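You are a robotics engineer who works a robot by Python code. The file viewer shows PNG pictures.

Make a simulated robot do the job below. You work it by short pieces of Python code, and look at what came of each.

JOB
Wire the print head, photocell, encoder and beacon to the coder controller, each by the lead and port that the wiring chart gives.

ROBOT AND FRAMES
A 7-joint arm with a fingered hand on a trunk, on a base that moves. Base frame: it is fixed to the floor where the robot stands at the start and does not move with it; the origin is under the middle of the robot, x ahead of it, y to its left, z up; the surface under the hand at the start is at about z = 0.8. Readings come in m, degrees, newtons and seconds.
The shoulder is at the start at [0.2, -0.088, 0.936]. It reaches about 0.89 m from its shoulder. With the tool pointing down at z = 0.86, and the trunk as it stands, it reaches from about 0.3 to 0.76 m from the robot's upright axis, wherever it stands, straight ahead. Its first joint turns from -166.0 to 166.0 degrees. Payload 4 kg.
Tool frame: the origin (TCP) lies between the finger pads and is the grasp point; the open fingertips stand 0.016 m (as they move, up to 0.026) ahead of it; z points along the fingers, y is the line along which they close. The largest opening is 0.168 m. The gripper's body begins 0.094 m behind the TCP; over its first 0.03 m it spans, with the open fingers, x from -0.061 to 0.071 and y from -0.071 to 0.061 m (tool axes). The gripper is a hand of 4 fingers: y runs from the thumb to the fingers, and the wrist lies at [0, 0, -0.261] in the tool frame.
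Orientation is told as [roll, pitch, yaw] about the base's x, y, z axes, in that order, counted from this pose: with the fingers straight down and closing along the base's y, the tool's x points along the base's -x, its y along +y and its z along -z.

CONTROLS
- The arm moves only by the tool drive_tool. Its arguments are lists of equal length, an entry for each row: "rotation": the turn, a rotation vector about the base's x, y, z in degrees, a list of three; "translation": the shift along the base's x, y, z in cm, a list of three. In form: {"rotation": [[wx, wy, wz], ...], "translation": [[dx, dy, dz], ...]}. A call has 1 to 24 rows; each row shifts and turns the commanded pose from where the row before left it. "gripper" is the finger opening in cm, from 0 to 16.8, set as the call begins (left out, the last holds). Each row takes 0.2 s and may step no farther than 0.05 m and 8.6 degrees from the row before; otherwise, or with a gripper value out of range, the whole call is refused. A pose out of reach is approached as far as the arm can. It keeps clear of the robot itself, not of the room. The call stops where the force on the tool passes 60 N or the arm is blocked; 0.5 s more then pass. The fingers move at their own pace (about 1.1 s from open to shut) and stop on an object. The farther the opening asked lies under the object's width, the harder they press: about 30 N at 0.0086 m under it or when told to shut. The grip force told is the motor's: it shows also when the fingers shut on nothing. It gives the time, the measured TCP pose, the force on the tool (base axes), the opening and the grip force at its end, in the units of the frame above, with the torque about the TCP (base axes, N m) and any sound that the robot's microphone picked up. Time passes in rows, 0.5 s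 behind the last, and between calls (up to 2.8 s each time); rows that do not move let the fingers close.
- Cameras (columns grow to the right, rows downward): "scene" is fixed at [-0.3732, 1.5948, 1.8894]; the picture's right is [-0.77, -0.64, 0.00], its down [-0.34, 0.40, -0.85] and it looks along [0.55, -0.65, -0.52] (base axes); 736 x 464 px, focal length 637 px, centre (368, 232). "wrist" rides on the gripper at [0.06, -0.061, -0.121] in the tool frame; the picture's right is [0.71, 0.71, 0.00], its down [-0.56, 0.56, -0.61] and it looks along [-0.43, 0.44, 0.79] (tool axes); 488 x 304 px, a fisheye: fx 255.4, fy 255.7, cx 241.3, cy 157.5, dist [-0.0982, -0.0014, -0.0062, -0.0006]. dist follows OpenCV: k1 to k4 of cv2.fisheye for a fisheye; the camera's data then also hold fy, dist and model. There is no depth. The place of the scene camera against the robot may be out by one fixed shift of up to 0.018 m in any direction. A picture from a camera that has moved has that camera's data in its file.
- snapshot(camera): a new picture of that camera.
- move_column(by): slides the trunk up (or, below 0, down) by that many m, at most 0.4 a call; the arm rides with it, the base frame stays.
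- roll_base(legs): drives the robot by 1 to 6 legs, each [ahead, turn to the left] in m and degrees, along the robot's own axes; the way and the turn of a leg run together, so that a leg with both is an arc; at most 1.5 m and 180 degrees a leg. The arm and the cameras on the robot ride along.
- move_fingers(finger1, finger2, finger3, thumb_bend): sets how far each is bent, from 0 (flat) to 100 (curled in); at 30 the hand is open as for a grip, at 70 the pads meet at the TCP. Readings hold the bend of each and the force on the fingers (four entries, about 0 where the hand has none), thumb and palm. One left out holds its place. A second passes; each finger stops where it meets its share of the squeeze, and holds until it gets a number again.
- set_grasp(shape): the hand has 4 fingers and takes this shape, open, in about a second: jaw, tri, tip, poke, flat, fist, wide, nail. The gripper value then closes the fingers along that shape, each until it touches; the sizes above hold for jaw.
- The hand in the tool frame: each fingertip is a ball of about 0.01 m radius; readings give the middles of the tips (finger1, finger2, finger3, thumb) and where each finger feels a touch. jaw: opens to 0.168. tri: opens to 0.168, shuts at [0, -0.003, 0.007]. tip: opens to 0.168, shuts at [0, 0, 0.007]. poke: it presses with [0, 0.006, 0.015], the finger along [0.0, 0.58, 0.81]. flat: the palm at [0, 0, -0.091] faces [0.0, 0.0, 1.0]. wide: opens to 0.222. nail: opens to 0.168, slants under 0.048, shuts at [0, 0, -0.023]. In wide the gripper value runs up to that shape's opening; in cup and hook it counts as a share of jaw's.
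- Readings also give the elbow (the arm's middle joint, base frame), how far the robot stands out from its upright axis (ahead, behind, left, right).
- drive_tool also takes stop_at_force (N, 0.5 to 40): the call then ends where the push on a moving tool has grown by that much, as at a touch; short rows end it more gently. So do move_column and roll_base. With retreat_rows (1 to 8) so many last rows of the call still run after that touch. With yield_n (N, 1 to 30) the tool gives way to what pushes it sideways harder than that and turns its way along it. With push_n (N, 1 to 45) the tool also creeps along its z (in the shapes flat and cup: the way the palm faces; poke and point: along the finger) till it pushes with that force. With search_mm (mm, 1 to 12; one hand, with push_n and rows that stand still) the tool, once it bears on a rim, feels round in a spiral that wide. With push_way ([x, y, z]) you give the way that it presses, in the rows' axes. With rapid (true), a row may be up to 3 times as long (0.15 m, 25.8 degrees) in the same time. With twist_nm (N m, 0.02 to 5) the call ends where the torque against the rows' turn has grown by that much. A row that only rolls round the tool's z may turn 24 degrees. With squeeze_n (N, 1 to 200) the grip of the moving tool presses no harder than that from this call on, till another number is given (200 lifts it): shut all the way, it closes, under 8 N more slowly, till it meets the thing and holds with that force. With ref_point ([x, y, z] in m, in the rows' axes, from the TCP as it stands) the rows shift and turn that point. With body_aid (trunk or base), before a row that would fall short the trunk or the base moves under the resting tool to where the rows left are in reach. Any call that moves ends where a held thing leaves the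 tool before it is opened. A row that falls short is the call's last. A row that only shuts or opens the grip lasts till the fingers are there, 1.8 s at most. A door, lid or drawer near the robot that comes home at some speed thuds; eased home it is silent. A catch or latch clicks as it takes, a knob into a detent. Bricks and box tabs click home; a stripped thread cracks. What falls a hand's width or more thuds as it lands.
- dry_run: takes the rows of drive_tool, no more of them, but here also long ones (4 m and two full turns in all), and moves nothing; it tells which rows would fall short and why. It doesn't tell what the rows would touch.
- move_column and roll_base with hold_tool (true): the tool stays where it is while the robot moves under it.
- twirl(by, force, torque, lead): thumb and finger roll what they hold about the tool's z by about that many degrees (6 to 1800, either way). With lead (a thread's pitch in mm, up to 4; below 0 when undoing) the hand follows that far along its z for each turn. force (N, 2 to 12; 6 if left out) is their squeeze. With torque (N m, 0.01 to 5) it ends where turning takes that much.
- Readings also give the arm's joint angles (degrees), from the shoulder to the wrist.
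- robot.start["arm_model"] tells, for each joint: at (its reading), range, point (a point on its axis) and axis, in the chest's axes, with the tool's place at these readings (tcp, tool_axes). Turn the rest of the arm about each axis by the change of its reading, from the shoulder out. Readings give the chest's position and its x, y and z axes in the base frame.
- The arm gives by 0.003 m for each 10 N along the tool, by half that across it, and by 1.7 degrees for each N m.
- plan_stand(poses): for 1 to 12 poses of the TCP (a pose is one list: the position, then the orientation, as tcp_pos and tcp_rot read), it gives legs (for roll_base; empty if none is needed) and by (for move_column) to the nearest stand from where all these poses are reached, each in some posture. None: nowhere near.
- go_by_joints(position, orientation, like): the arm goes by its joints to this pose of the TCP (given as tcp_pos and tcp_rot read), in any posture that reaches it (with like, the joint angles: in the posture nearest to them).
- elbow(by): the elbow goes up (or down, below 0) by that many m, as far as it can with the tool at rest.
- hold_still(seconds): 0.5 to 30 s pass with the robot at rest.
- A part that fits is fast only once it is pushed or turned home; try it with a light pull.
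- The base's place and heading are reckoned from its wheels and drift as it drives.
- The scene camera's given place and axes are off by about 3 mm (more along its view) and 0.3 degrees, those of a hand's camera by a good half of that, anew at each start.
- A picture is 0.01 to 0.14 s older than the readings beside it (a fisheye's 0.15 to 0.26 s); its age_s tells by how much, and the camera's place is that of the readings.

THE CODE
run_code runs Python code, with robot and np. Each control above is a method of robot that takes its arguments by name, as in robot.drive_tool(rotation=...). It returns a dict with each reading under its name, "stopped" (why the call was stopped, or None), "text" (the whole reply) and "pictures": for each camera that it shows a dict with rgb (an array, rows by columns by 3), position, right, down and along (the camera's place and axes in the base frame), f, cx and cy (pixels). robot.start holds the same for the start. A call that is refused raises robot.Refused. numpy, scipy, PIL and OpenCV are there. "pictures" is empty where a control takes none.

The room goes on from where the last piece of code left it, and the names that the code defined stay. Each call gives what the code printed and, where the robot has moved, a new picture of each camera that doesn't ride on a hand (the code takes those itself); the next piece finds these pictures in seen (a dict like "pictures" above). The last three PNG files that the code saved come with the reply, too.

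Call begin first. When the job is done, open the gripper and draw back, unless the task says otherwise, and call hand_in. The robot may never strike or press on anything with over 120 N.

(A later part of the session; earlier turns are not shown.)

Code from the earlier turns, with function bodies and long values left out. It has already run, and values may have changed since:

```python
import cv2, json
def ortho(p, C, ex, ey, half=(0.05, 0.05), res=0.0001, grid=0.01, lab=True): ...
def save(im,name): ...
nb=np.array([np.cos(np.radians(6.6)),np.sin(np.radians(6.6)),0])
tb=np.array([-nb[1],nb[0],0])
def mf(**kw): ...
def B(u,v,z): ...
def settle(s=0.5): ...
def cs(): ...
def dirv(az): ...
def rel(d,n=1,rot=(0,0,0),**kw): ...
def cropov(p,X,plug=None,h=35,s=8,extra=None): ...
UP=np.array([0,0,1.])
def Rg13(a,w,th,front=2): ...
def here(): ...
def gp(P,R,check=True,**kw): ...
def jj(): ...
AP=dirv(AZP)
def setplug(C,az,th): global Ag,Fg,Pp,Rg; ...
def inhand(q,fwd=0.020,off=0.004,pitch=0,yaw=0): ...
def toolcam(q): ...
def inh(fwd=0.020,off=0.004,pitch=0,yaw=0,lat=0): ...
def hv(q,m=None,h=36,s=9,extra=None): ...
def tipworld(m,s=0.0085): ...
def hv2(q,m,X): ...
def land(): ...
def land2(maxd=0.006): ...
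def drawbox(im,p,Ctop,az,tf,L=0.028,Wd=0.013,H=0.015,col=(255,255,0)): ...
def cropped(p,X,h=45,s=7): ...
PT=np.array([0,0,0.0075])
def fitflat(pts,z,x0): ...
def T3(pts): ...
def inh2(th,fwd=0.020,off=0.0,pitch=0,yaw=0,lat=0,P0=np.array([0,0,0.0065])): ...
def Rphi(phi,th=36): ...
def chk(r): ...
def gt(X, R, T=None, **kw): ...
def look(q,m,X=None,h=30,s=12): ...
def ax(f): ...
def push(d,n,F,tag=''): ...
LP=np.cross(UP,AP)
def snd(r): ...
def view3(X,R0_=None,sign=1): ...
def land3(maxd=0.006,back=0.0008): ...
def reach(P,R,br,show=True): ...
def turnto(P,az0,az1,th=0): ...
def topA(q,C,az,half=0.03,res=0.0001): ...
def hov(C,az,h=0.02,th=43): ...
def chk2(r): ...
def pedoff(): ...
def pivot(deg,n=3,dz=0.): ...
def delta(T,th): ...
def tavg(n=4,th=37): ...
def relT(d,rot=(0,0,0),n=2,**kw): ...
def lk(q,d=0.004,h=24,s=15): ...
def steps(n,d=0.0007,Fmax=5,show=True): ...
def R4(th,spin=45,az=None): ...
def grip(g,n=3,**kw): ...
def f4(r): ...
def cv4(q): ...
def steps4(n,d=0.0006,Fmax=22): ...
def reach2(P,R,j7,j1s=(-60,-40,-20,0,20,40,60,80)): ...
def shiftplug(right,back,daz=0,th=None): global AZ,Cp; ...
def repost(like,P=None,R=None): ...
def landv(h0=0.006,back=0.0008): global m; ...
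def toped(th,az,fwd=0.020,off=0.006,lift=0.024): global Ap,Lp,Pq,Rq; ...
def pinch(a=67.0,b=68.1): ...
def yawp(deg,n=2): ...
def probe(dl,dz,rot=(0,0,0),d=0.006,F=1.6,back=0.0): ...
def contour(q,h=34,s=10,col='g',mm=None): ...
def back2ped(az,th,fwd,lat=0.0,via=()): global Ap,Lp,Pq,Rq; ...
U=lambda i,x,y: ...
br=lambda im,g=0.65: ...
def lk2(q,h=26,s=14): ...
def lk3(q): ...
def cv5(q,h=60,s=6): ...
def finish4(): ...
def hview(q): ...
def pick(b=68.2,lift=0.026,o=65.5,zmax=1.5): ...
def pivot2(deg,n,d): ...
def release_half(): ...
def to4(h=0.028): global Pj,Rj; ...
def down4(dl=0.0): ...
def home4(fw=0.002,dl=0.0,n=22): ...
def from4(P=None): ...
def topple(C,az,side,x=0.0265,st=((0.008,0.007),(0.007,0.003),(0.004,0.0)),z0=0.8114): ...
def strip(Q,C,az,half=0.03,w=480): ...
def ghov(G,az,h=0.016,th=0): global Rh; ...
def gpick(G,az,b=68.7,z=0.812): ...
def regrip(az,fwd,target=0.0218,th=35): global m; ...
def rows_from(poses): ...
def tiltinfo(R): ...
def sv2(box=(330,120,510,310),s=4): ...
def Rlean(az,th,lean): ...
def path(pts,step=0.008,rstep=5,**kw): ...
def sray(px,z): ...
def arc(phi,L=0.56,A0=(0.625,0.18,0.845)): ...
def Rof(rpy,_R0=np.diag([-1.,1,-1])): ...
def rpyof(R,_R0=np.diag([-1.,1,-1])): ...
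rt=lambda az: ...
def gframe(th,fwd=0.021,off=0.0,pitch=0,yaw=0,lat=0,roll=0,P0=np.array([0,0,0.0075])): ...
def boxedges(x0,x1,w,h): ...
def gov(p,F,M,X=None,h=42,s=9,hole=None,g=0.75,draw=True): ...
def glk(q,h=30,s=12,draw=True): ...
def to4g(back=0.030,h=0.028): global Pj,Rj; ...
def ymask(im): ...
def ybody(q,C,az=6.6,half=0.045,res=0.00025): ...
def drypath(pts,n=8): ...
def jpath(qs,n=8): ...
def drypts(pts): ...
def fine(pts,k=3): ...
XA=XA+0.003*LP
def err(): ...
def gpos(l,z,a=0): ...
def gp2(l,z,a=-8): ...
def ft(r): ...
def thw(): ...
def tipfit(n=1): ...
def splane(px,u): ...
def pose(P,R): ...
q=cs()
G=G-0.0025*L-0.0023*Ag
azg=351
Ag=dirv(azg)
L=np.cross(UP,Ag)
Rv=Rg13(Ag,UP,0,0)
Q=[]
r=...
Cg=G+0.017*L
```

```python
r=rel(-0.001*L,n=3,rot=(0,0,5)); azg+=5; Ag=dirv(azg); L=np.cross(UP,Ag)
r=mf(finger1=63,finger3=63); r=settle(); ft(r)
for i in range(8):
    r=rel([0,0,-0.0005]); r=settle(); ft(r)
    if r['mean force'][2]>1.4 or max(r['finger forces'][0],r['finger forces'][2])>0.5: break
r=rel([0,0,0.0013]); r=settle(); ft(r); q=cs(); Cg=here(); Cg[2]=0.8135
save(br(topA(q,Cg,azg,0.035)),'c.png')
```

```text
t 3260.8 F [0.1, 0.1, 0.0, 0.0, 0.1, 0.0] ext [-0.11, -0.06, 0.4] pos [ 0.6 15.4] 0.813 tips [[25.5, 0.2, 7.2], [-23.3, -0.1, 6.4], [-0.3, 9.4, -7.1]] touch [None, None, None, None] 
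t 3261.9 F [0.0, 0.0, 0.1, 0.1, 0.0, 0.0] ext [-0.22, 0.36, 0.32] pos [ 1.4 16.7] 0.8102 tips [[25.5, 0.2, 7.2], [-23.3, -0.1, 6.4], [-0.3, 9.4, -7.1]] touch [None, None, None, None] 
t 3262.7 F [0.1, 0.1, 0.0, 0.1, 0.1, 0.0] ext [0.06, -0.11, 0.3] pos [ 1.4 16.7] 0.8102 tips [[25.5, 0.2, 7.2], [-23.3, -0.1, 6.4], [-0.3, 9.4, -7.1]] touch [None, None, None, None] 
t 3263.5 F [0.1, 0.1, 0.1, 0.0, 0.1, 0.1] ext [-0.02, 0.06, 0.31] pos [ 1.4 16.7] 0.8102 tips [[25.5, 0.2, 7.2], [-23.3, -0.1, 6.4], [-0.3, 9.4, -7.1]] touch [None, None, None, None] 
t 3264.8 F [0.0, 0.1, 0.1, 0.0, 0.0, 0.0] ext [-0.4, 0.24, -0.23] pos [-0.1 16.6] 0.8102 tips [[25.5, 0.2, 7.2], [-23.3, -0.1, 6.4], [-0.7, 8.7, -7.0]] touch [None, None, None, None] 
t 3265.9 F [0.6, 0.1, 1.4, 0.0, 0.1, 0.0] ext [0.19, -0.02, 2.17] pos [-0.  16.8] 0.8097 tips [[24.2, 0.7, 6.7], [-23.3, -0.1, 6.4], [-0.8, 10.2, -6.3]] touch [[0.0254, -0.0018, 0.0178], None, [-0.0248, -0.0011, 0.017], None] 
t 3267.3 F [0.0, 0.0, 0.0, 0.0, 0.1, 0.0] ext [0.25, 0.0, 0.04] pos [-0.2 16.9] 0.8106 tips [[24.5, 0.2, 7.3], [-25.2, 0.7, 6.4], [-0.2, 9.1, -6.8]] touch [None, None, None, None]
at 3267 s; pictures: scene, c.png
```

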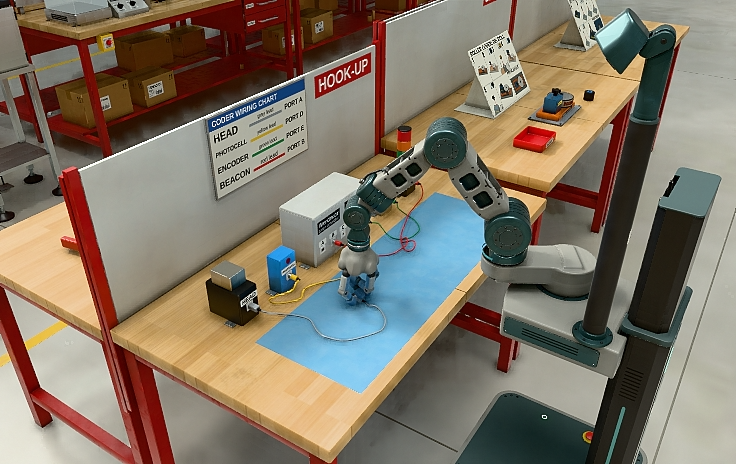

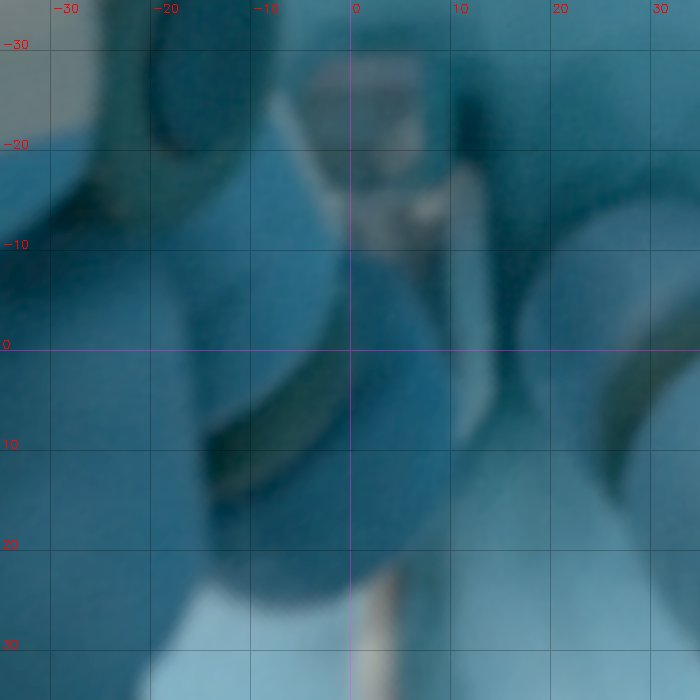

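```python
r=mf(finger1=66.0,finger3=66.0); ft(r)
r=mf(finger1=67.9,finger3=67.9); ft(r); r=settle(0.5); ft(r); Q=[cs()]
if min(r['finger forces'][0],r['finger forces'][2])>1.5:
    r=mf(thumb_bend=100); ft(r)
    r=rel([0,0,0.003],n=2); r=settle(1.5); ft(r); Q.append(cs())
F_,M_=gframe(0,fwd=0.016,off=0.004,lat=0)
save(np.hstack([gov(toolcam(x),F_,M_,X=np.array([0,-0.008,0.012])) for x in Q]),'c.png')
```

```text
t 3268.2 F [0.0, 0.0, 0.2, 0.1, 0.1, 0.1] ext [-0.41, 0.09, 0.19] pos [-0.2 16.9] 0.8106 tips [[18.2, 0.0, 7.0], [-17.7, 0.4, 7.0], [-0.2, 9.1, -6.8]] touch [None, None, None, None] 
t 3269.2 F [3.0, 0.1, 3.2, 0.0, 0.1, 0.0] ext [-0.06, 0.17, 0.53] pos [-0.7 17.7] 0.8104 tips [[16.1, -0.1, 8.4], [-15.5, -0.2, 7.5], [-0.2, 9.1, -6.8]] touch [[0.0086, -0.0004, 0.007], None, [-0.0088, 0.0005, 0.0073], None] 
t 3269.7 F [3.2, 0.0, 3.7, 0.0, 0.2, 0.1] ext [0.04, 0.07, 0.84] pos [-0.7 17.8] 0.8103 tips [[16.1, 0.0, 7.8], [-15.5, -0.2, 7.5], [-0.2, 9.1, -6.8]] touch [[0.0092, 0.0002, 0.0067], None, [-0.0071, 0.0009, 0.0069], None] 
t 3271.0 F [1.5, 0.0, 1.4, 0.0, 0.1, 0.0] ext [0.09, 0.14, 0.41] pos [-0.8 17.8] 0.8103 tips [[16.6, 0.1, 7.5], [-16.9, -0.1, 7.5], [-0.4, 21.2, -20.9]] touch [[0.0095, 0.0009, 0.0066], None, [-0.0082, -0.0001, 0.0071], None] 
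t 3273.4 F [1.8, 0.0, 1.8, 0.0, 0.1, 0.0] ext [-0.21, 0.15, -0.19] pos [ 0.1 16.7] 0.8143 tips [[16.0, 0.8, 6.7], [-17.7, 0.4, 6.0], [-0.4, 21.2, -21.8]] touch [[0.0081, -0.0003, 0.0055], None, [-0.0087, 0.0001, 0.0066], None]
at 3273 s; pictures: scene, c.png
```

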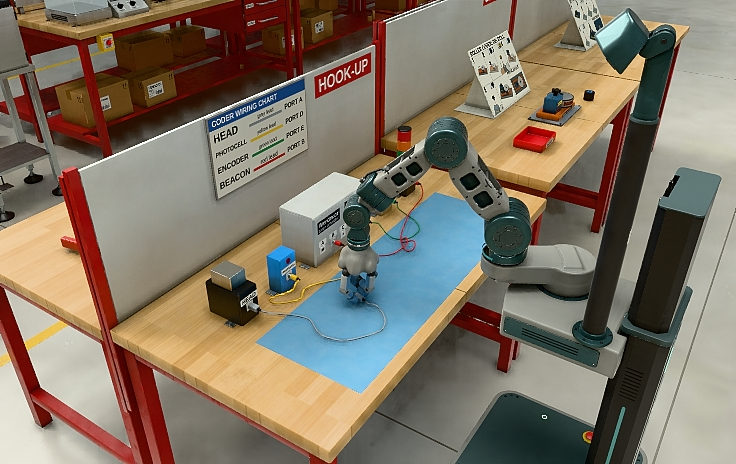

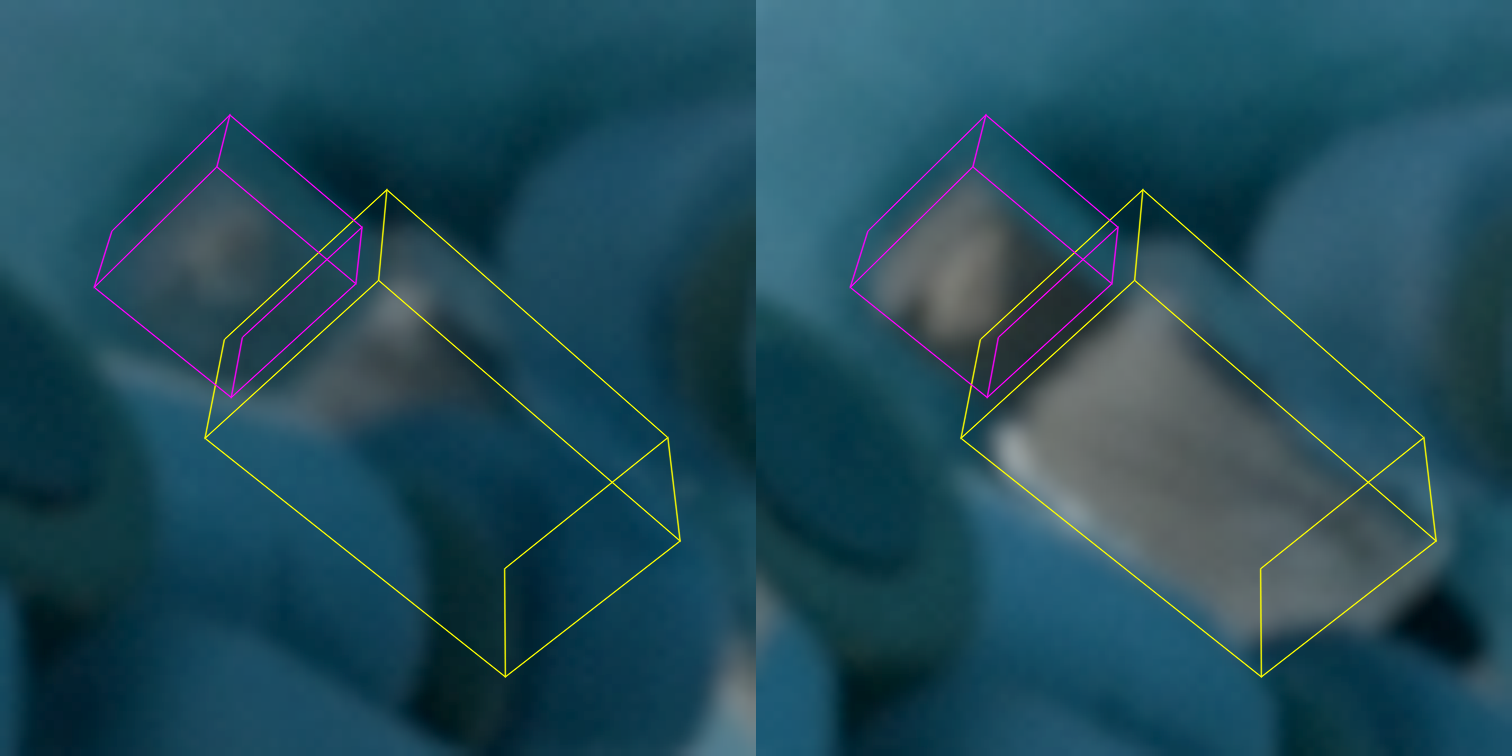

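```python
r=mf(finger1=68.2,finger3=68.2); ft(r); r=settle(1); ft(r); r=settle(1.5); ft(r); q=cs()
c_,tz,ty=tipfit(); print(c_,tz,ty)
F_,M_=gframe(0,fwd=0.015,off=0.004,lat=-c_[0],roll=tz,P0=np.array([0,0,c_[2]]))
save(np.hstack([gov(toolcam(q),F_,M_,X=np.array([0,-0.008,0.012]),draw=d,g=0.6) for d in (True,False)]),'c.png')
```

```text
t 3274.6 F [0.7, 0.0, 0.9, 0.0, 0.1, 0.0] ext [-0.25, -0.02, -0.17] pos [ 0.1 16.7] 0.8143 tips [[17.0, 0.5, 8.3], [-17.1, 0.5, 7.6], [-0.4, 21.2, -21.8]] touch [[0.008, 0.0009, 0.0074], None, [-0.0092, -0.0003, 0.0086], None] 
t 3275.6 F [6.0, 0.1, 6.0, 0.0, 0.0, 0.0] ext [0.2, -0.12, 0.13] pos [ 0.1 16.7] 0.8146 tips [[16.5, -0.6, 8.5], [-15.6, 0.1, 8.9], [-0.4, 21.2, -21.8]] touch [[0.0086, 0.0, 0.0097], None, [-0.0078, 0.0005, 0.0089], None] 
t 3277.1 F [5.9, 0.0, 6.0, 0.0, 0.1, 0.0] ext [-0.21, -0.1, 0.65] pos [ 0.1 16.6] 0.8146 tips [[16.5, -0.6, 8.5], [-15.6, 0.1, 8.9], [-0.4, 21.2, -21.8]] touch [[0.0092, 0.0, 0.0092], None, [-0.0086, 0.0, 0.0091], None] 
[ 0.0005 -0.0002  0.0087] -0.7139291488856022 -1.2492426786972426
at 3277 s; pictures: scene, c.png
```

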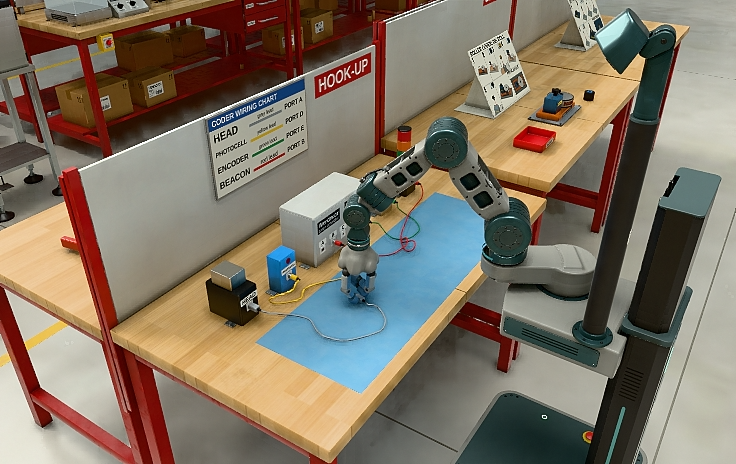

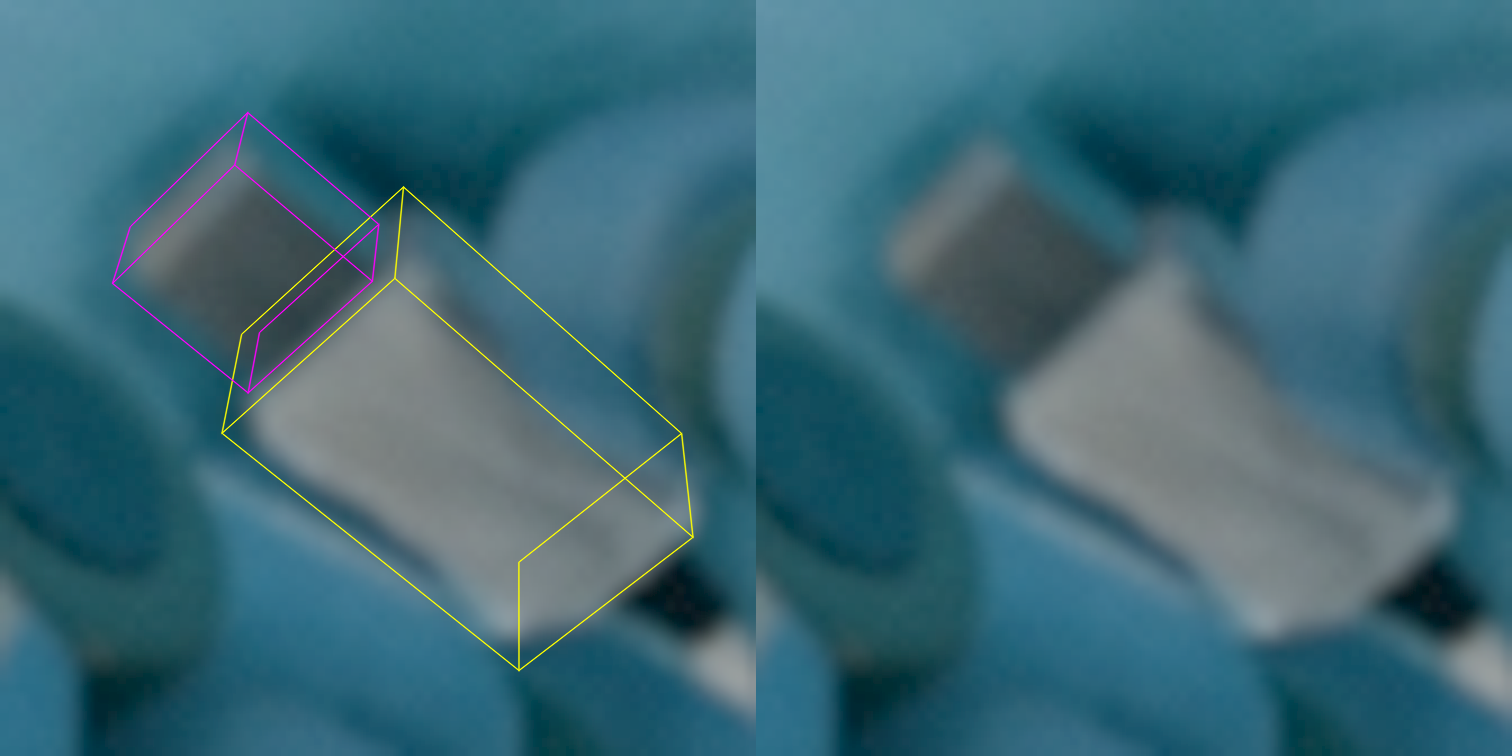

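```python
G=here(); ims=[]
r=rel([0,0,0.0022],n=2); r=settle(); ft(r)
for deg in (18,10,9,9):
    r=pivot2(deg,4,0.001*Ag+np.array([0,0,-0.0002])); r=settle(); ft(r); print('theta',round(thw(),1))
    q=cs(); F_,M_=gframe(max(0,thw()-20),fwd=0.015,off=0.0045,lat=-0.001,P0=np.array([0,0,0.0087])); ims.append(cv2.resize(gov(toolcam(q),F_,M_,X=np.array([0,-0.008,0.012])),(500,500)))
    if min(r['finger forces'][0],r['finger forces'][2])<3 or r['mean force'][2]>3.0: break
save(np.hstack(ims[-3:]),'c.png'); jj()
```

```text
t 3278.2 F [5.8, 0.0, 5.9, 0.0, 0.0, 0.0] ext [0.01, -0.42, -0.21] pos [-1.5  0.1] 0.8161 tips [[16.5, -0.6, 8.5], [-15.6, 0.1, 8.9], [-0.4, 21.2, -21.8]] touch [[0.0093, 0.0, 0.009], None, [-0.0082, 0.0007, 0.0084], None] 
t 3279.9 F [5.9, 0.0, 5.9, 0.1, 0.1, 0.1] ext [0.07, -0.17, 0.39] pos [ 0.9 -0.5] 0.8167 tips [[16.5, -0.6, 8.5], [-15.6, 0.1, 8.9], [-0.4, 21.2, -21.8]] touch [[0.0086, 0.0003, 0.009], None, [-0.0084, 0.0006, 0.0085], None] 
theta 17.7
t 3281.7 F [6.2, 0.0, 6.1, 0.0, 0.1, 0.0] ext [-0.55, -0.48, 0.86] pos [0.6 0.4] 0.8156 tips [[16.5, -0.6, 8.5], [-15.6, 0.1, 8.9], [-0.4, 21.2, -21.8]] touch [[0.0098, 0.0004, 0.0095], None, [-0.0079, -0.0001, 0.0091], None] 
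theta 27.8
t 3283.3 F [6.3, 0.0, 6.4, 0.0, 0.0, 0.0] ext [-0.19, 0.25, 2.1] pos [1.5 0.1] 0.8153 tips [[16.5, -0.6, 8.5], [-15.6, 0.1, 8.9], [-0.4, 21.2, -21.8]] touch [[0.0093, 0.0, 0.0093], None, [-0.0074, 0.0001, 0.0088], None] 
theta 36.8
t 3285.1 F [6.2, 0.1, 6.2, 0.0, 0.0, 0.1] ext [-0.04, -0.02, 1.15] pos [2.8 0.3] 0.8151 tips [[16.5, -0.6, 8.5], [-15.6, 0.1, 8.6], [-0.4, 21.2, -21.8]] touch [[0.009, -0.0001, 0.0087], None, [-0.0079, 0.0006, 0.0094], None] 
theta 45.9
J [-53.1, 4.0, 35.0, 141.0, 40.8, -18.0, -114.9] elbow [0.2713, 0.5456, 1.2679] pinchB [0.5929 0.4845 0.8151]
at 3285 s; pictures: scene, c.png
```

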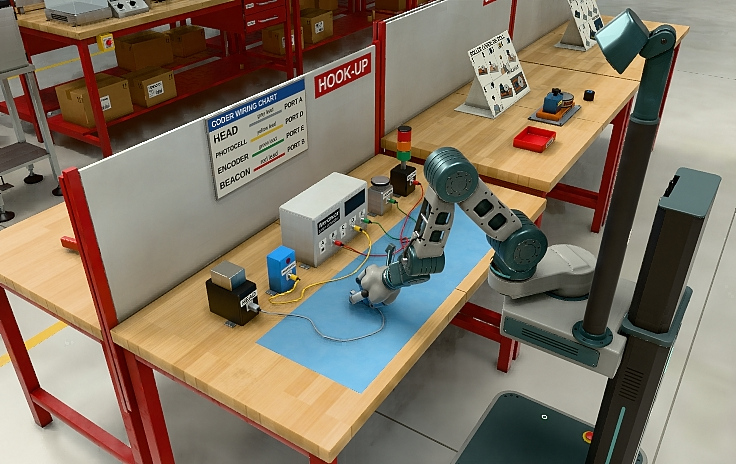

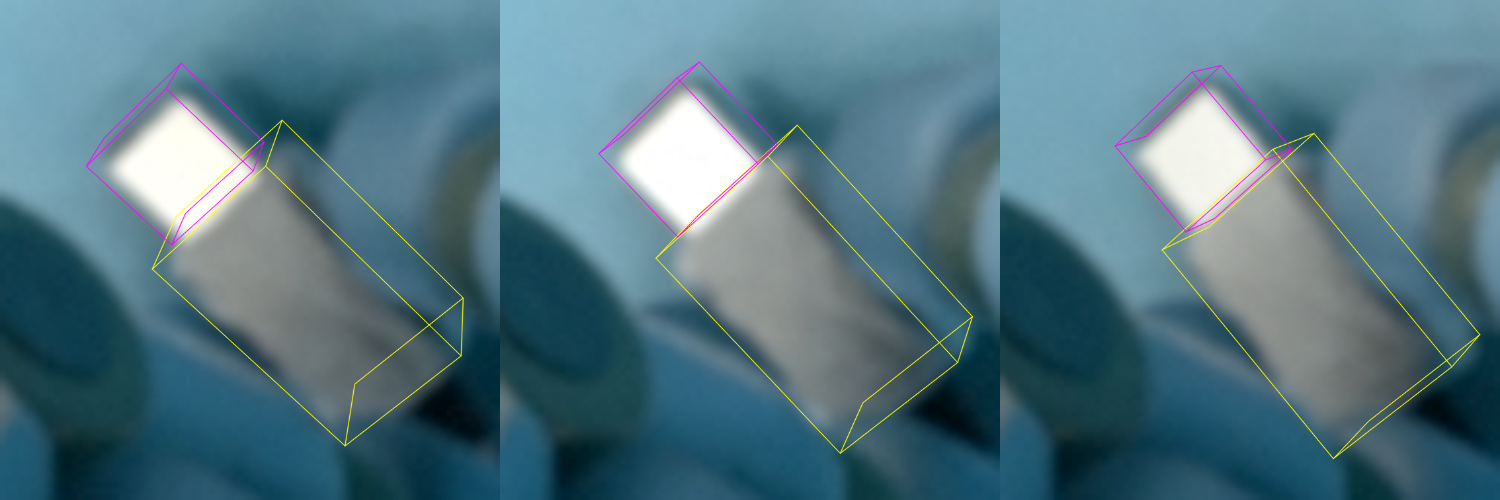

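```python
for deg in (4,3.5):
    r=pivot2(deg,3,0.002*Ag+np.array([0,0,-0.0001])); r=settle(); ft(r); print('theta',round(thw(),1)); jj()
    if min(r['finger forces'][0],r['finger forces'][2])<3 or r['mean force'][2]>3.2: break
q0=cs()
r=rel([0,0,0.012],n=3); chk2(r)
r=gp(B(0.62,0.46,0.85),Rg13(dirv(0),UP,34,0),step=0.008,rstep=4); chk2(r); r=settle(); ft(r); q=cs()
F_,M_=gframe(33,fwd=0.0145,off=0.0045,lat=-0.001,P0=np.array([0,0,0.0087]))
save(np.hstack([gov(toolcam(x),F_,M_,X=np.array([0,-0.008,0.012])) for x in (q0,q)]),'c.png')
```

```text
t 3286.4 F [6.4, 0.0, 6.1, 0.0, 0.0, 0.0] ext [-0.23, 0.3, 1.68] pos [4.8 0.8] 0.8155 tips [[16.5, -0.6, 8.5], [-15.6, 0.1, 8.6], [-0.4, 21.2, -21.8]] touch [[0.0093, 0.0001, 0.0089], None, [-0.0085, -0.0007, 0.0091], None] 
theta 49.8
J [-55.7, 5.0, 39.7, 141.0, 46.2, -21.9, -108.8] elbow [0.2667, 0.5644, 1.2513] pinchB [0.595  0.4845 0.8155]
t 3287.9 F [6.2, 0.1, 6.2, 0.0, 0.0, 0.0] ext [-1.47, -0.19, 2.71] pos [7.4 1.8] 0.8144 tips [[16.5, -0.6, 8.5], [-15.6, 0.1, 8.6], [-0.4, 21.2, -21.8]] touch [[0.0089, 0.0005, 0.0084], None, [-0.0083, 0.0007, 0.0085], None] 
theta 52.9
J [-57.8, 6.0, 43.9, 140.3, 51.1, -24.2, -103.9] elbow [0.2675, 0.5788, 1.2349] pinchB [0.5977 0.4851 0.8144]
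t=3289.2 f1=(15.4,9.8) f3=(-15.6,8.6) F=6.0,6.0 oth=0.1,0.1 grip=6.1 ext=[-1.2, -0.4, -0.2] touch=[0.0086, 0.0, 0.0099],[-0.0076, -0.0002, 0.0091] 
t=3290.9 f1=(15.4,9.8) f3=(-15.6,8.6) F=5.8,5.7 oth=0.0,0.0 grip=6.0 ext=[0.0, -0.3, -0.1] touch=[0.0098, -0.0003, 0.0099],[-0.0079, 0.0, 0.0096] 
t 3291.4 F [5.9, 0.0, 5.7, 0.1, 0.1, 0.0] ext [-0.34, -0.04, -0.06] pos [ 35.1 -20.1] 0.8492 tips [[15.4, 0.5, 9.8], [-15.6, 0.1, 8.6], [-0.4, 21.2, -21.8]] touch [[0.0095, 0.0011, 0.0093], None, [-0.0088, 0.0005, 0.0095], None]
at 3291 s; pictures: scene, c.png
```

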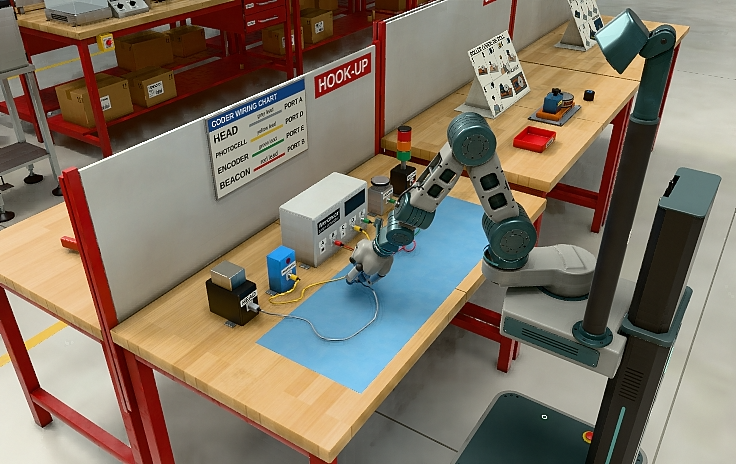

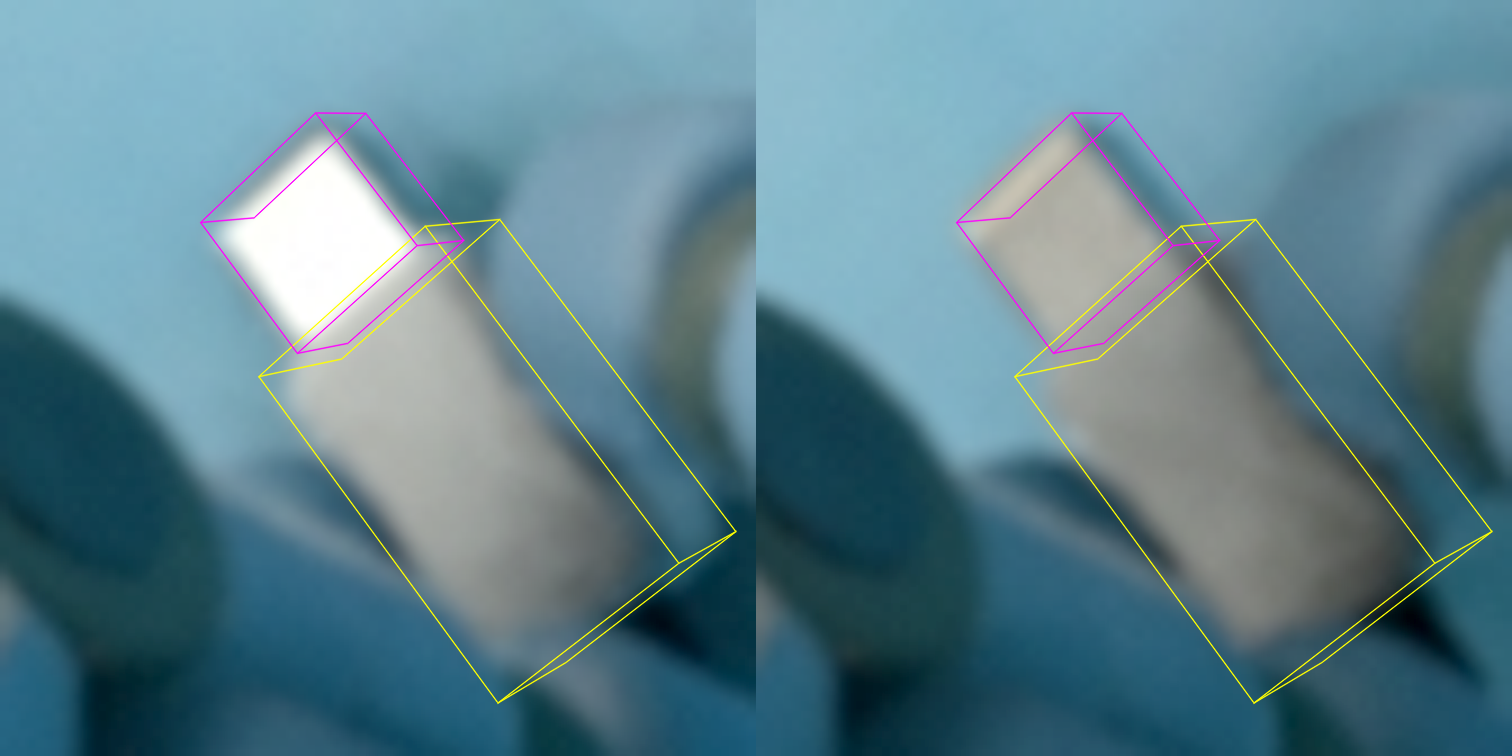

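```python
F_,M_=gframe(33,fwd=0.0148,off=0.0045,lat=-0.0012,yaw=0.8,roll=1.3,P0=np.array([0,0,0.009]))
m=(F_,M_[:,0]); Tt=F_+0.012*M_[:,0]; Ri=np.array([AP,LP,UP]).T@M_.T; XH=XB=XA+0.0007*AP
Ptip=lambda d:XH-d*AP-Ri@(Tt-PT)
print(drypts(fine([(Ptip(0.05)+[0,0,0.01],Ri),(Ptip(0.014),Ri),(Ptip(-0.008),Ri)],3)))
r=gp(Ptip(0.05)+[0,0,0.008],Ri,step=0.008,rstep=4); chk2(r)
r=gt(XH-0.014*AP,Ri,step=0.005); chk2(r); r=settle(); q=cs(); jj(); print(err())
im,d=glk(q); im2,_=glk(q,draw=False); print(d)
save(np.hstack([im,br(cropov(toolcam(q),Tt+0.003*M_[:,0],None,h=30,s=12),0.75)]),'c.png')
```

```text
every row is in reach
t=3294.4 f1=(15.4,9.8) f3=(-15.6,8.6) F=5.8,5.7 oth=0.0,0.1 grip=5.7 ext=[-0.2, 0.5, -1.2] touch=[0.0098, 0.0003, 0.0088],[-0.0081, -0.0002, 0.0088] 
t=3296.5 f1=(15.4,9.8) f3=(-15.6,8.6) F=5.7,5.9 oth=0.0,0.1 grip=5.7 ext=[0.3, 0.2, -1.0] touch=[0.0098, 0.0004, 0.0089],[-0.0085, -0.0002, 0.0094] 
J [-19.3, -1.7, 25.8, 119.4, 12.5, 3.8, -163.3] elbow [0.3641, 0.3962, 1.2921] pinchB [0.7385 0.3989 0.8551]
[-14.52   0.01   0.74]
0.014522852542341995
at 3297 s; pictures: scene, c.png
```

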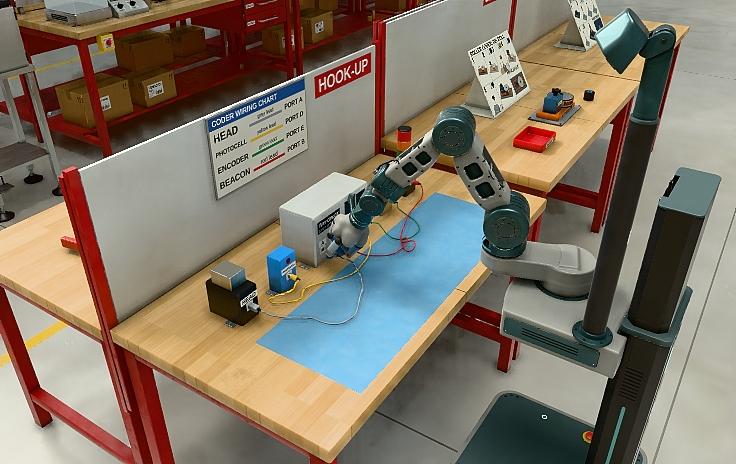

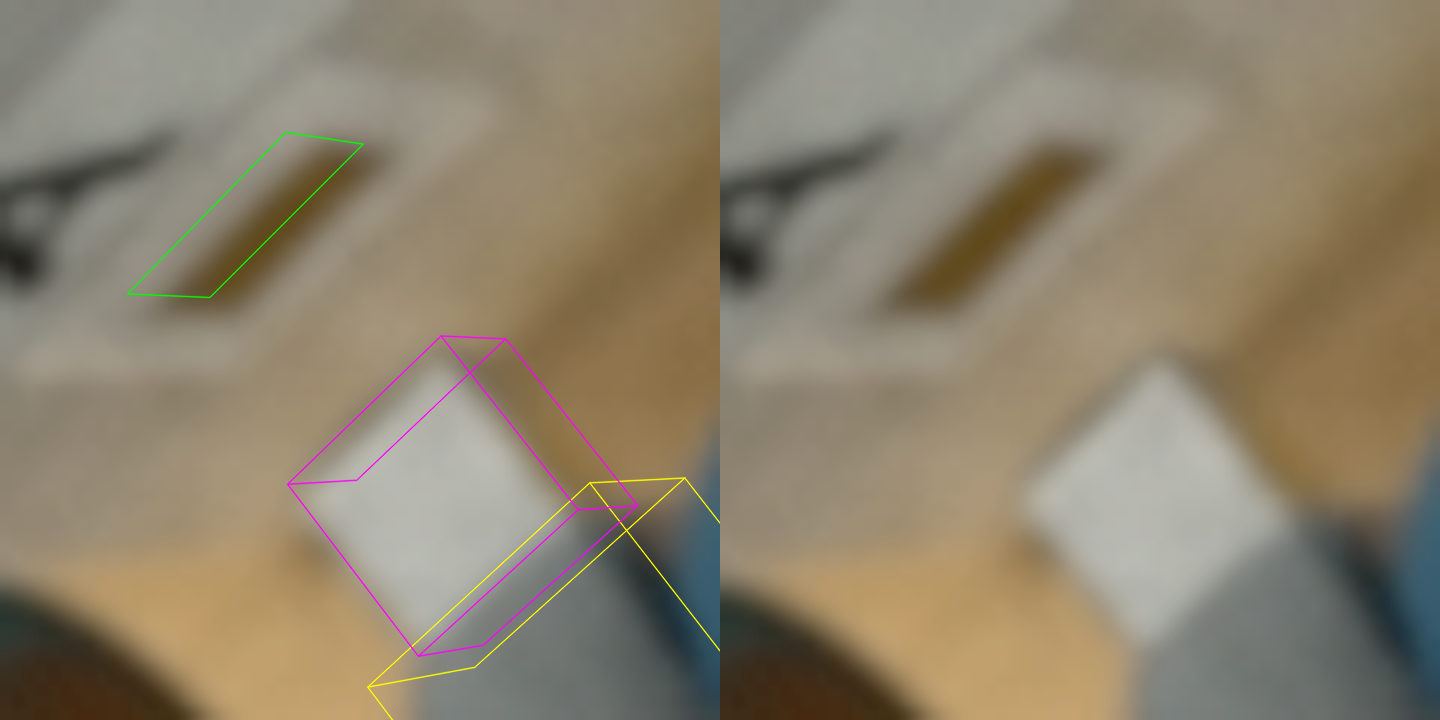

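```python
XH=XB=XA+[0,0,-0.001]
r=rel(0.0105*AP+[0,0,-0.002],n=5,stop_at_force=2); r=settle(); ft(r); q=cs(); print(err())
im,d=glk(q); print(d)
save(np.hstack([im,br(cropov(toolcam(q),Tt+0.003*M_[:,0],None,h=30,s=12),0.75)]),'c.png')
```

```text
t 3299.1 F [5.8, 0.1, 5.8, 0.1, 0.0, 0.0] ext [0.09, 0.06, -0.26] pos [172.7 -54.5] 0.8539 tips [[15.4, 0.5, 9.8], [-15.6, 0.1, 8.6], [-0.4, 21.2, -21.8]] touch [[0.0089, -0.0004, 0.0092], None, [-0.008, 0.0005, 0.0089], None] 
[-2.49  0.4   0.54]
0.0024859058067588286
at 3299 s; pictures: scene, c.png
```

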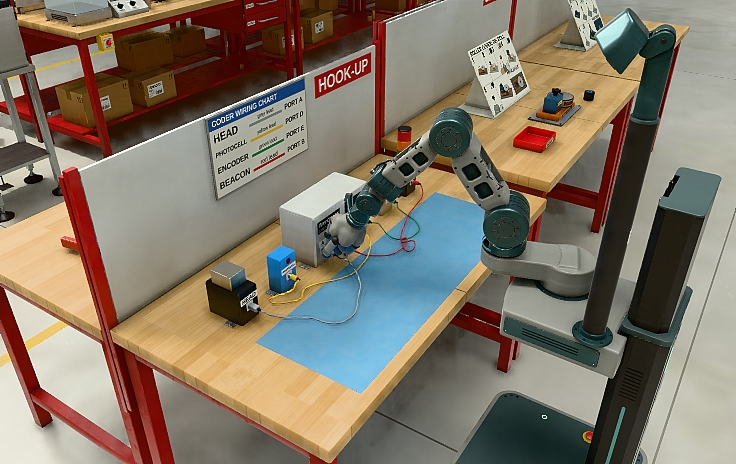

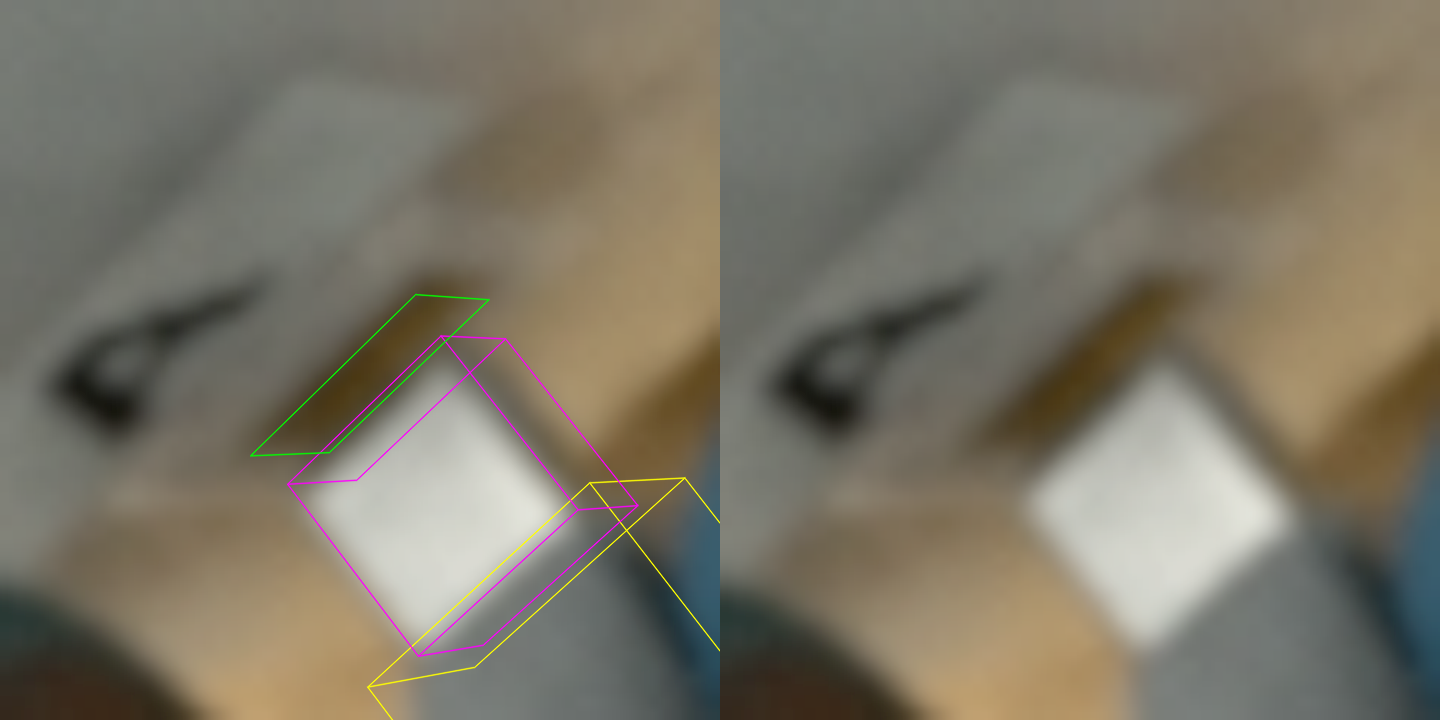

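```python
r=rel(-0.0007*LP,n=2); settle(); q1=cs()
for i in range(14):
    r=steps(1,0.0006,2.8); F=ax(r['force'])
    if abs(F[0])>2.8 or r['stopped']: break
r=settle(); ft(r); print(ax(r['mean force']),err()); q=cs()
im,d=glk(q)
save(np.hstack([im,br(cropov(toolcam(q),Tt+0.003*M_[:,0],None,h=30,s=12),0.75)]),'c.png')
```

```text
0 [-1.96  0.54  1.54] [ 0.22  0.17 -0.1 ] 5.8 5.9 [0.0093, -0.0001, 0.009] [-0.0093, 0.0002, 0.0084] []
0 [-0.34 -0.97 -0.76] [ 0.74  0.31 -0.2 ] 5.9 5.9 [0.0093, 0.0, 0.0096] [-0.0075, 0.0001, 0.0088] []
0 [-0.66 -1.14 -0.76] [-0.4   0.05 -0.8 ] 5.8 6.0 [0.0097, -0.0003, 0.0083] [-0.0075, -0.0002, 0.0092] []
0 [-0.58 -1.25 -0.66] [-0.42 -0.15  0.1 ] 5.9 6.0 [0.0087, -0.0003, 0.0085] [-0.0077, -0.0002, 0.0093] []
0 [ 0.52 -0.58  0.84] [-0.97 -0.48  0.6 ] 5.9 6.0 [0.0088, -0.0005, 0.0086] [-0.0078, -0.0003, 0.0091] []
0 [ 1.83 -1.35  1.04] [-1.65 -1.1   0.5 ] 6.6 5.9 [0.0089, -0.0002, 0.0089] [-0.0084, -0.0002, 0.009] []
0 [ 1.83 -1.35  1.24] [-2.48 -0.5   1.4 ] 6.6 5.9 [0.0092, 0.0003, 0.0088] [-0.0074, -0.0001, 0.0084] []
0 [ 2.05 -1.17  0.04] [-1.44 -0.22  0.4 ] 5.8 5.0 [0.0086, 0.0003, 0.009] [-0.0079, -0.0003, 0.0087] []
0 [ 2.82  0.14 -0.46] [-0.47 -0.55 -0.4 ] 0.1 0.1 None None ['stopped in row 1: the held thing left the tool; the commanded pose is now the measured one']
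t 3305.2 F [0.0, 0.0, 0.0, 0.0, 0.0, 0.0] ext [0.42, 0.1, -0.37] pos [177.9 -53.8] 0.8529 tips [[14.3, 0.4, 7.0], [-13.2, -0.7, 7.5], [-0.4, 21.2, -21.8]] touch [None, None, None, None] 
[ 0.43  0.05 -0.37] [ 2.71  0.05 -0.46]
at 3305 s; pictures: scene, c.png
```

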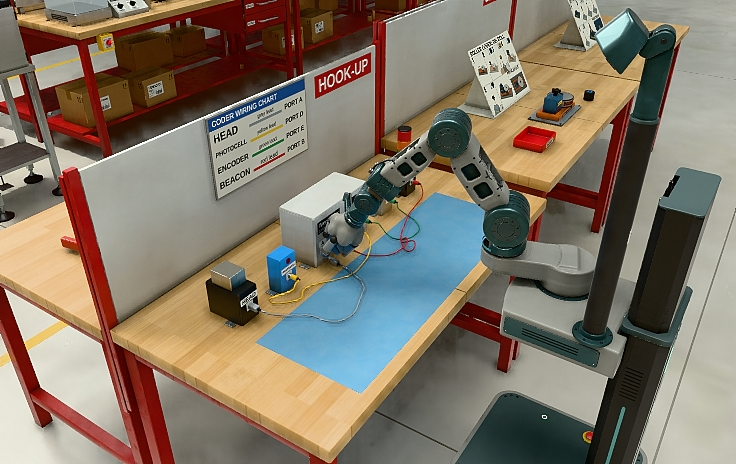

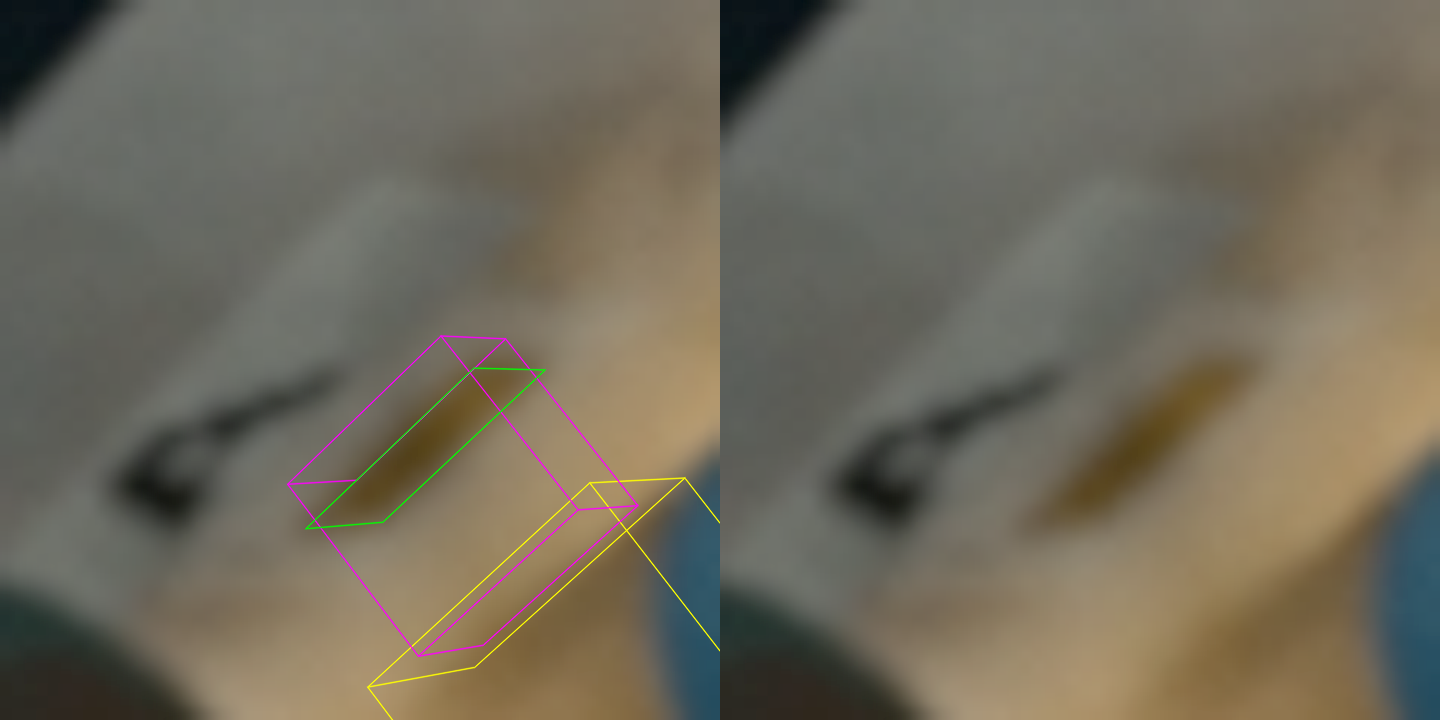

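```python
rel(-0.03*AP+[0,0,0.02],n=4)
gp(B(0.69,0.39,0.91),Rg13(dirv(355),UP,25,0)); mf(finger1=60,finger3=60); settle(); jj(); q=cs()
save(br(ortho(q,B(0.70,0.42,0.807),-tb,-nb,half=(0.12,0.10),res=0.0002,grid=0.02),0.8),'c.png')
save(sv2((240,220,400,350),7),'d.png')
```

```text
J [-21.8, -0.7, 13.7, 119.4, 15.3, 25.2, -154.7] elbow [0.3163, 0.3797, 1.3195] pinchB [0.6906 0.3896 0.9092]
at 3309 s; pictures: scene, c.png, d.png
```

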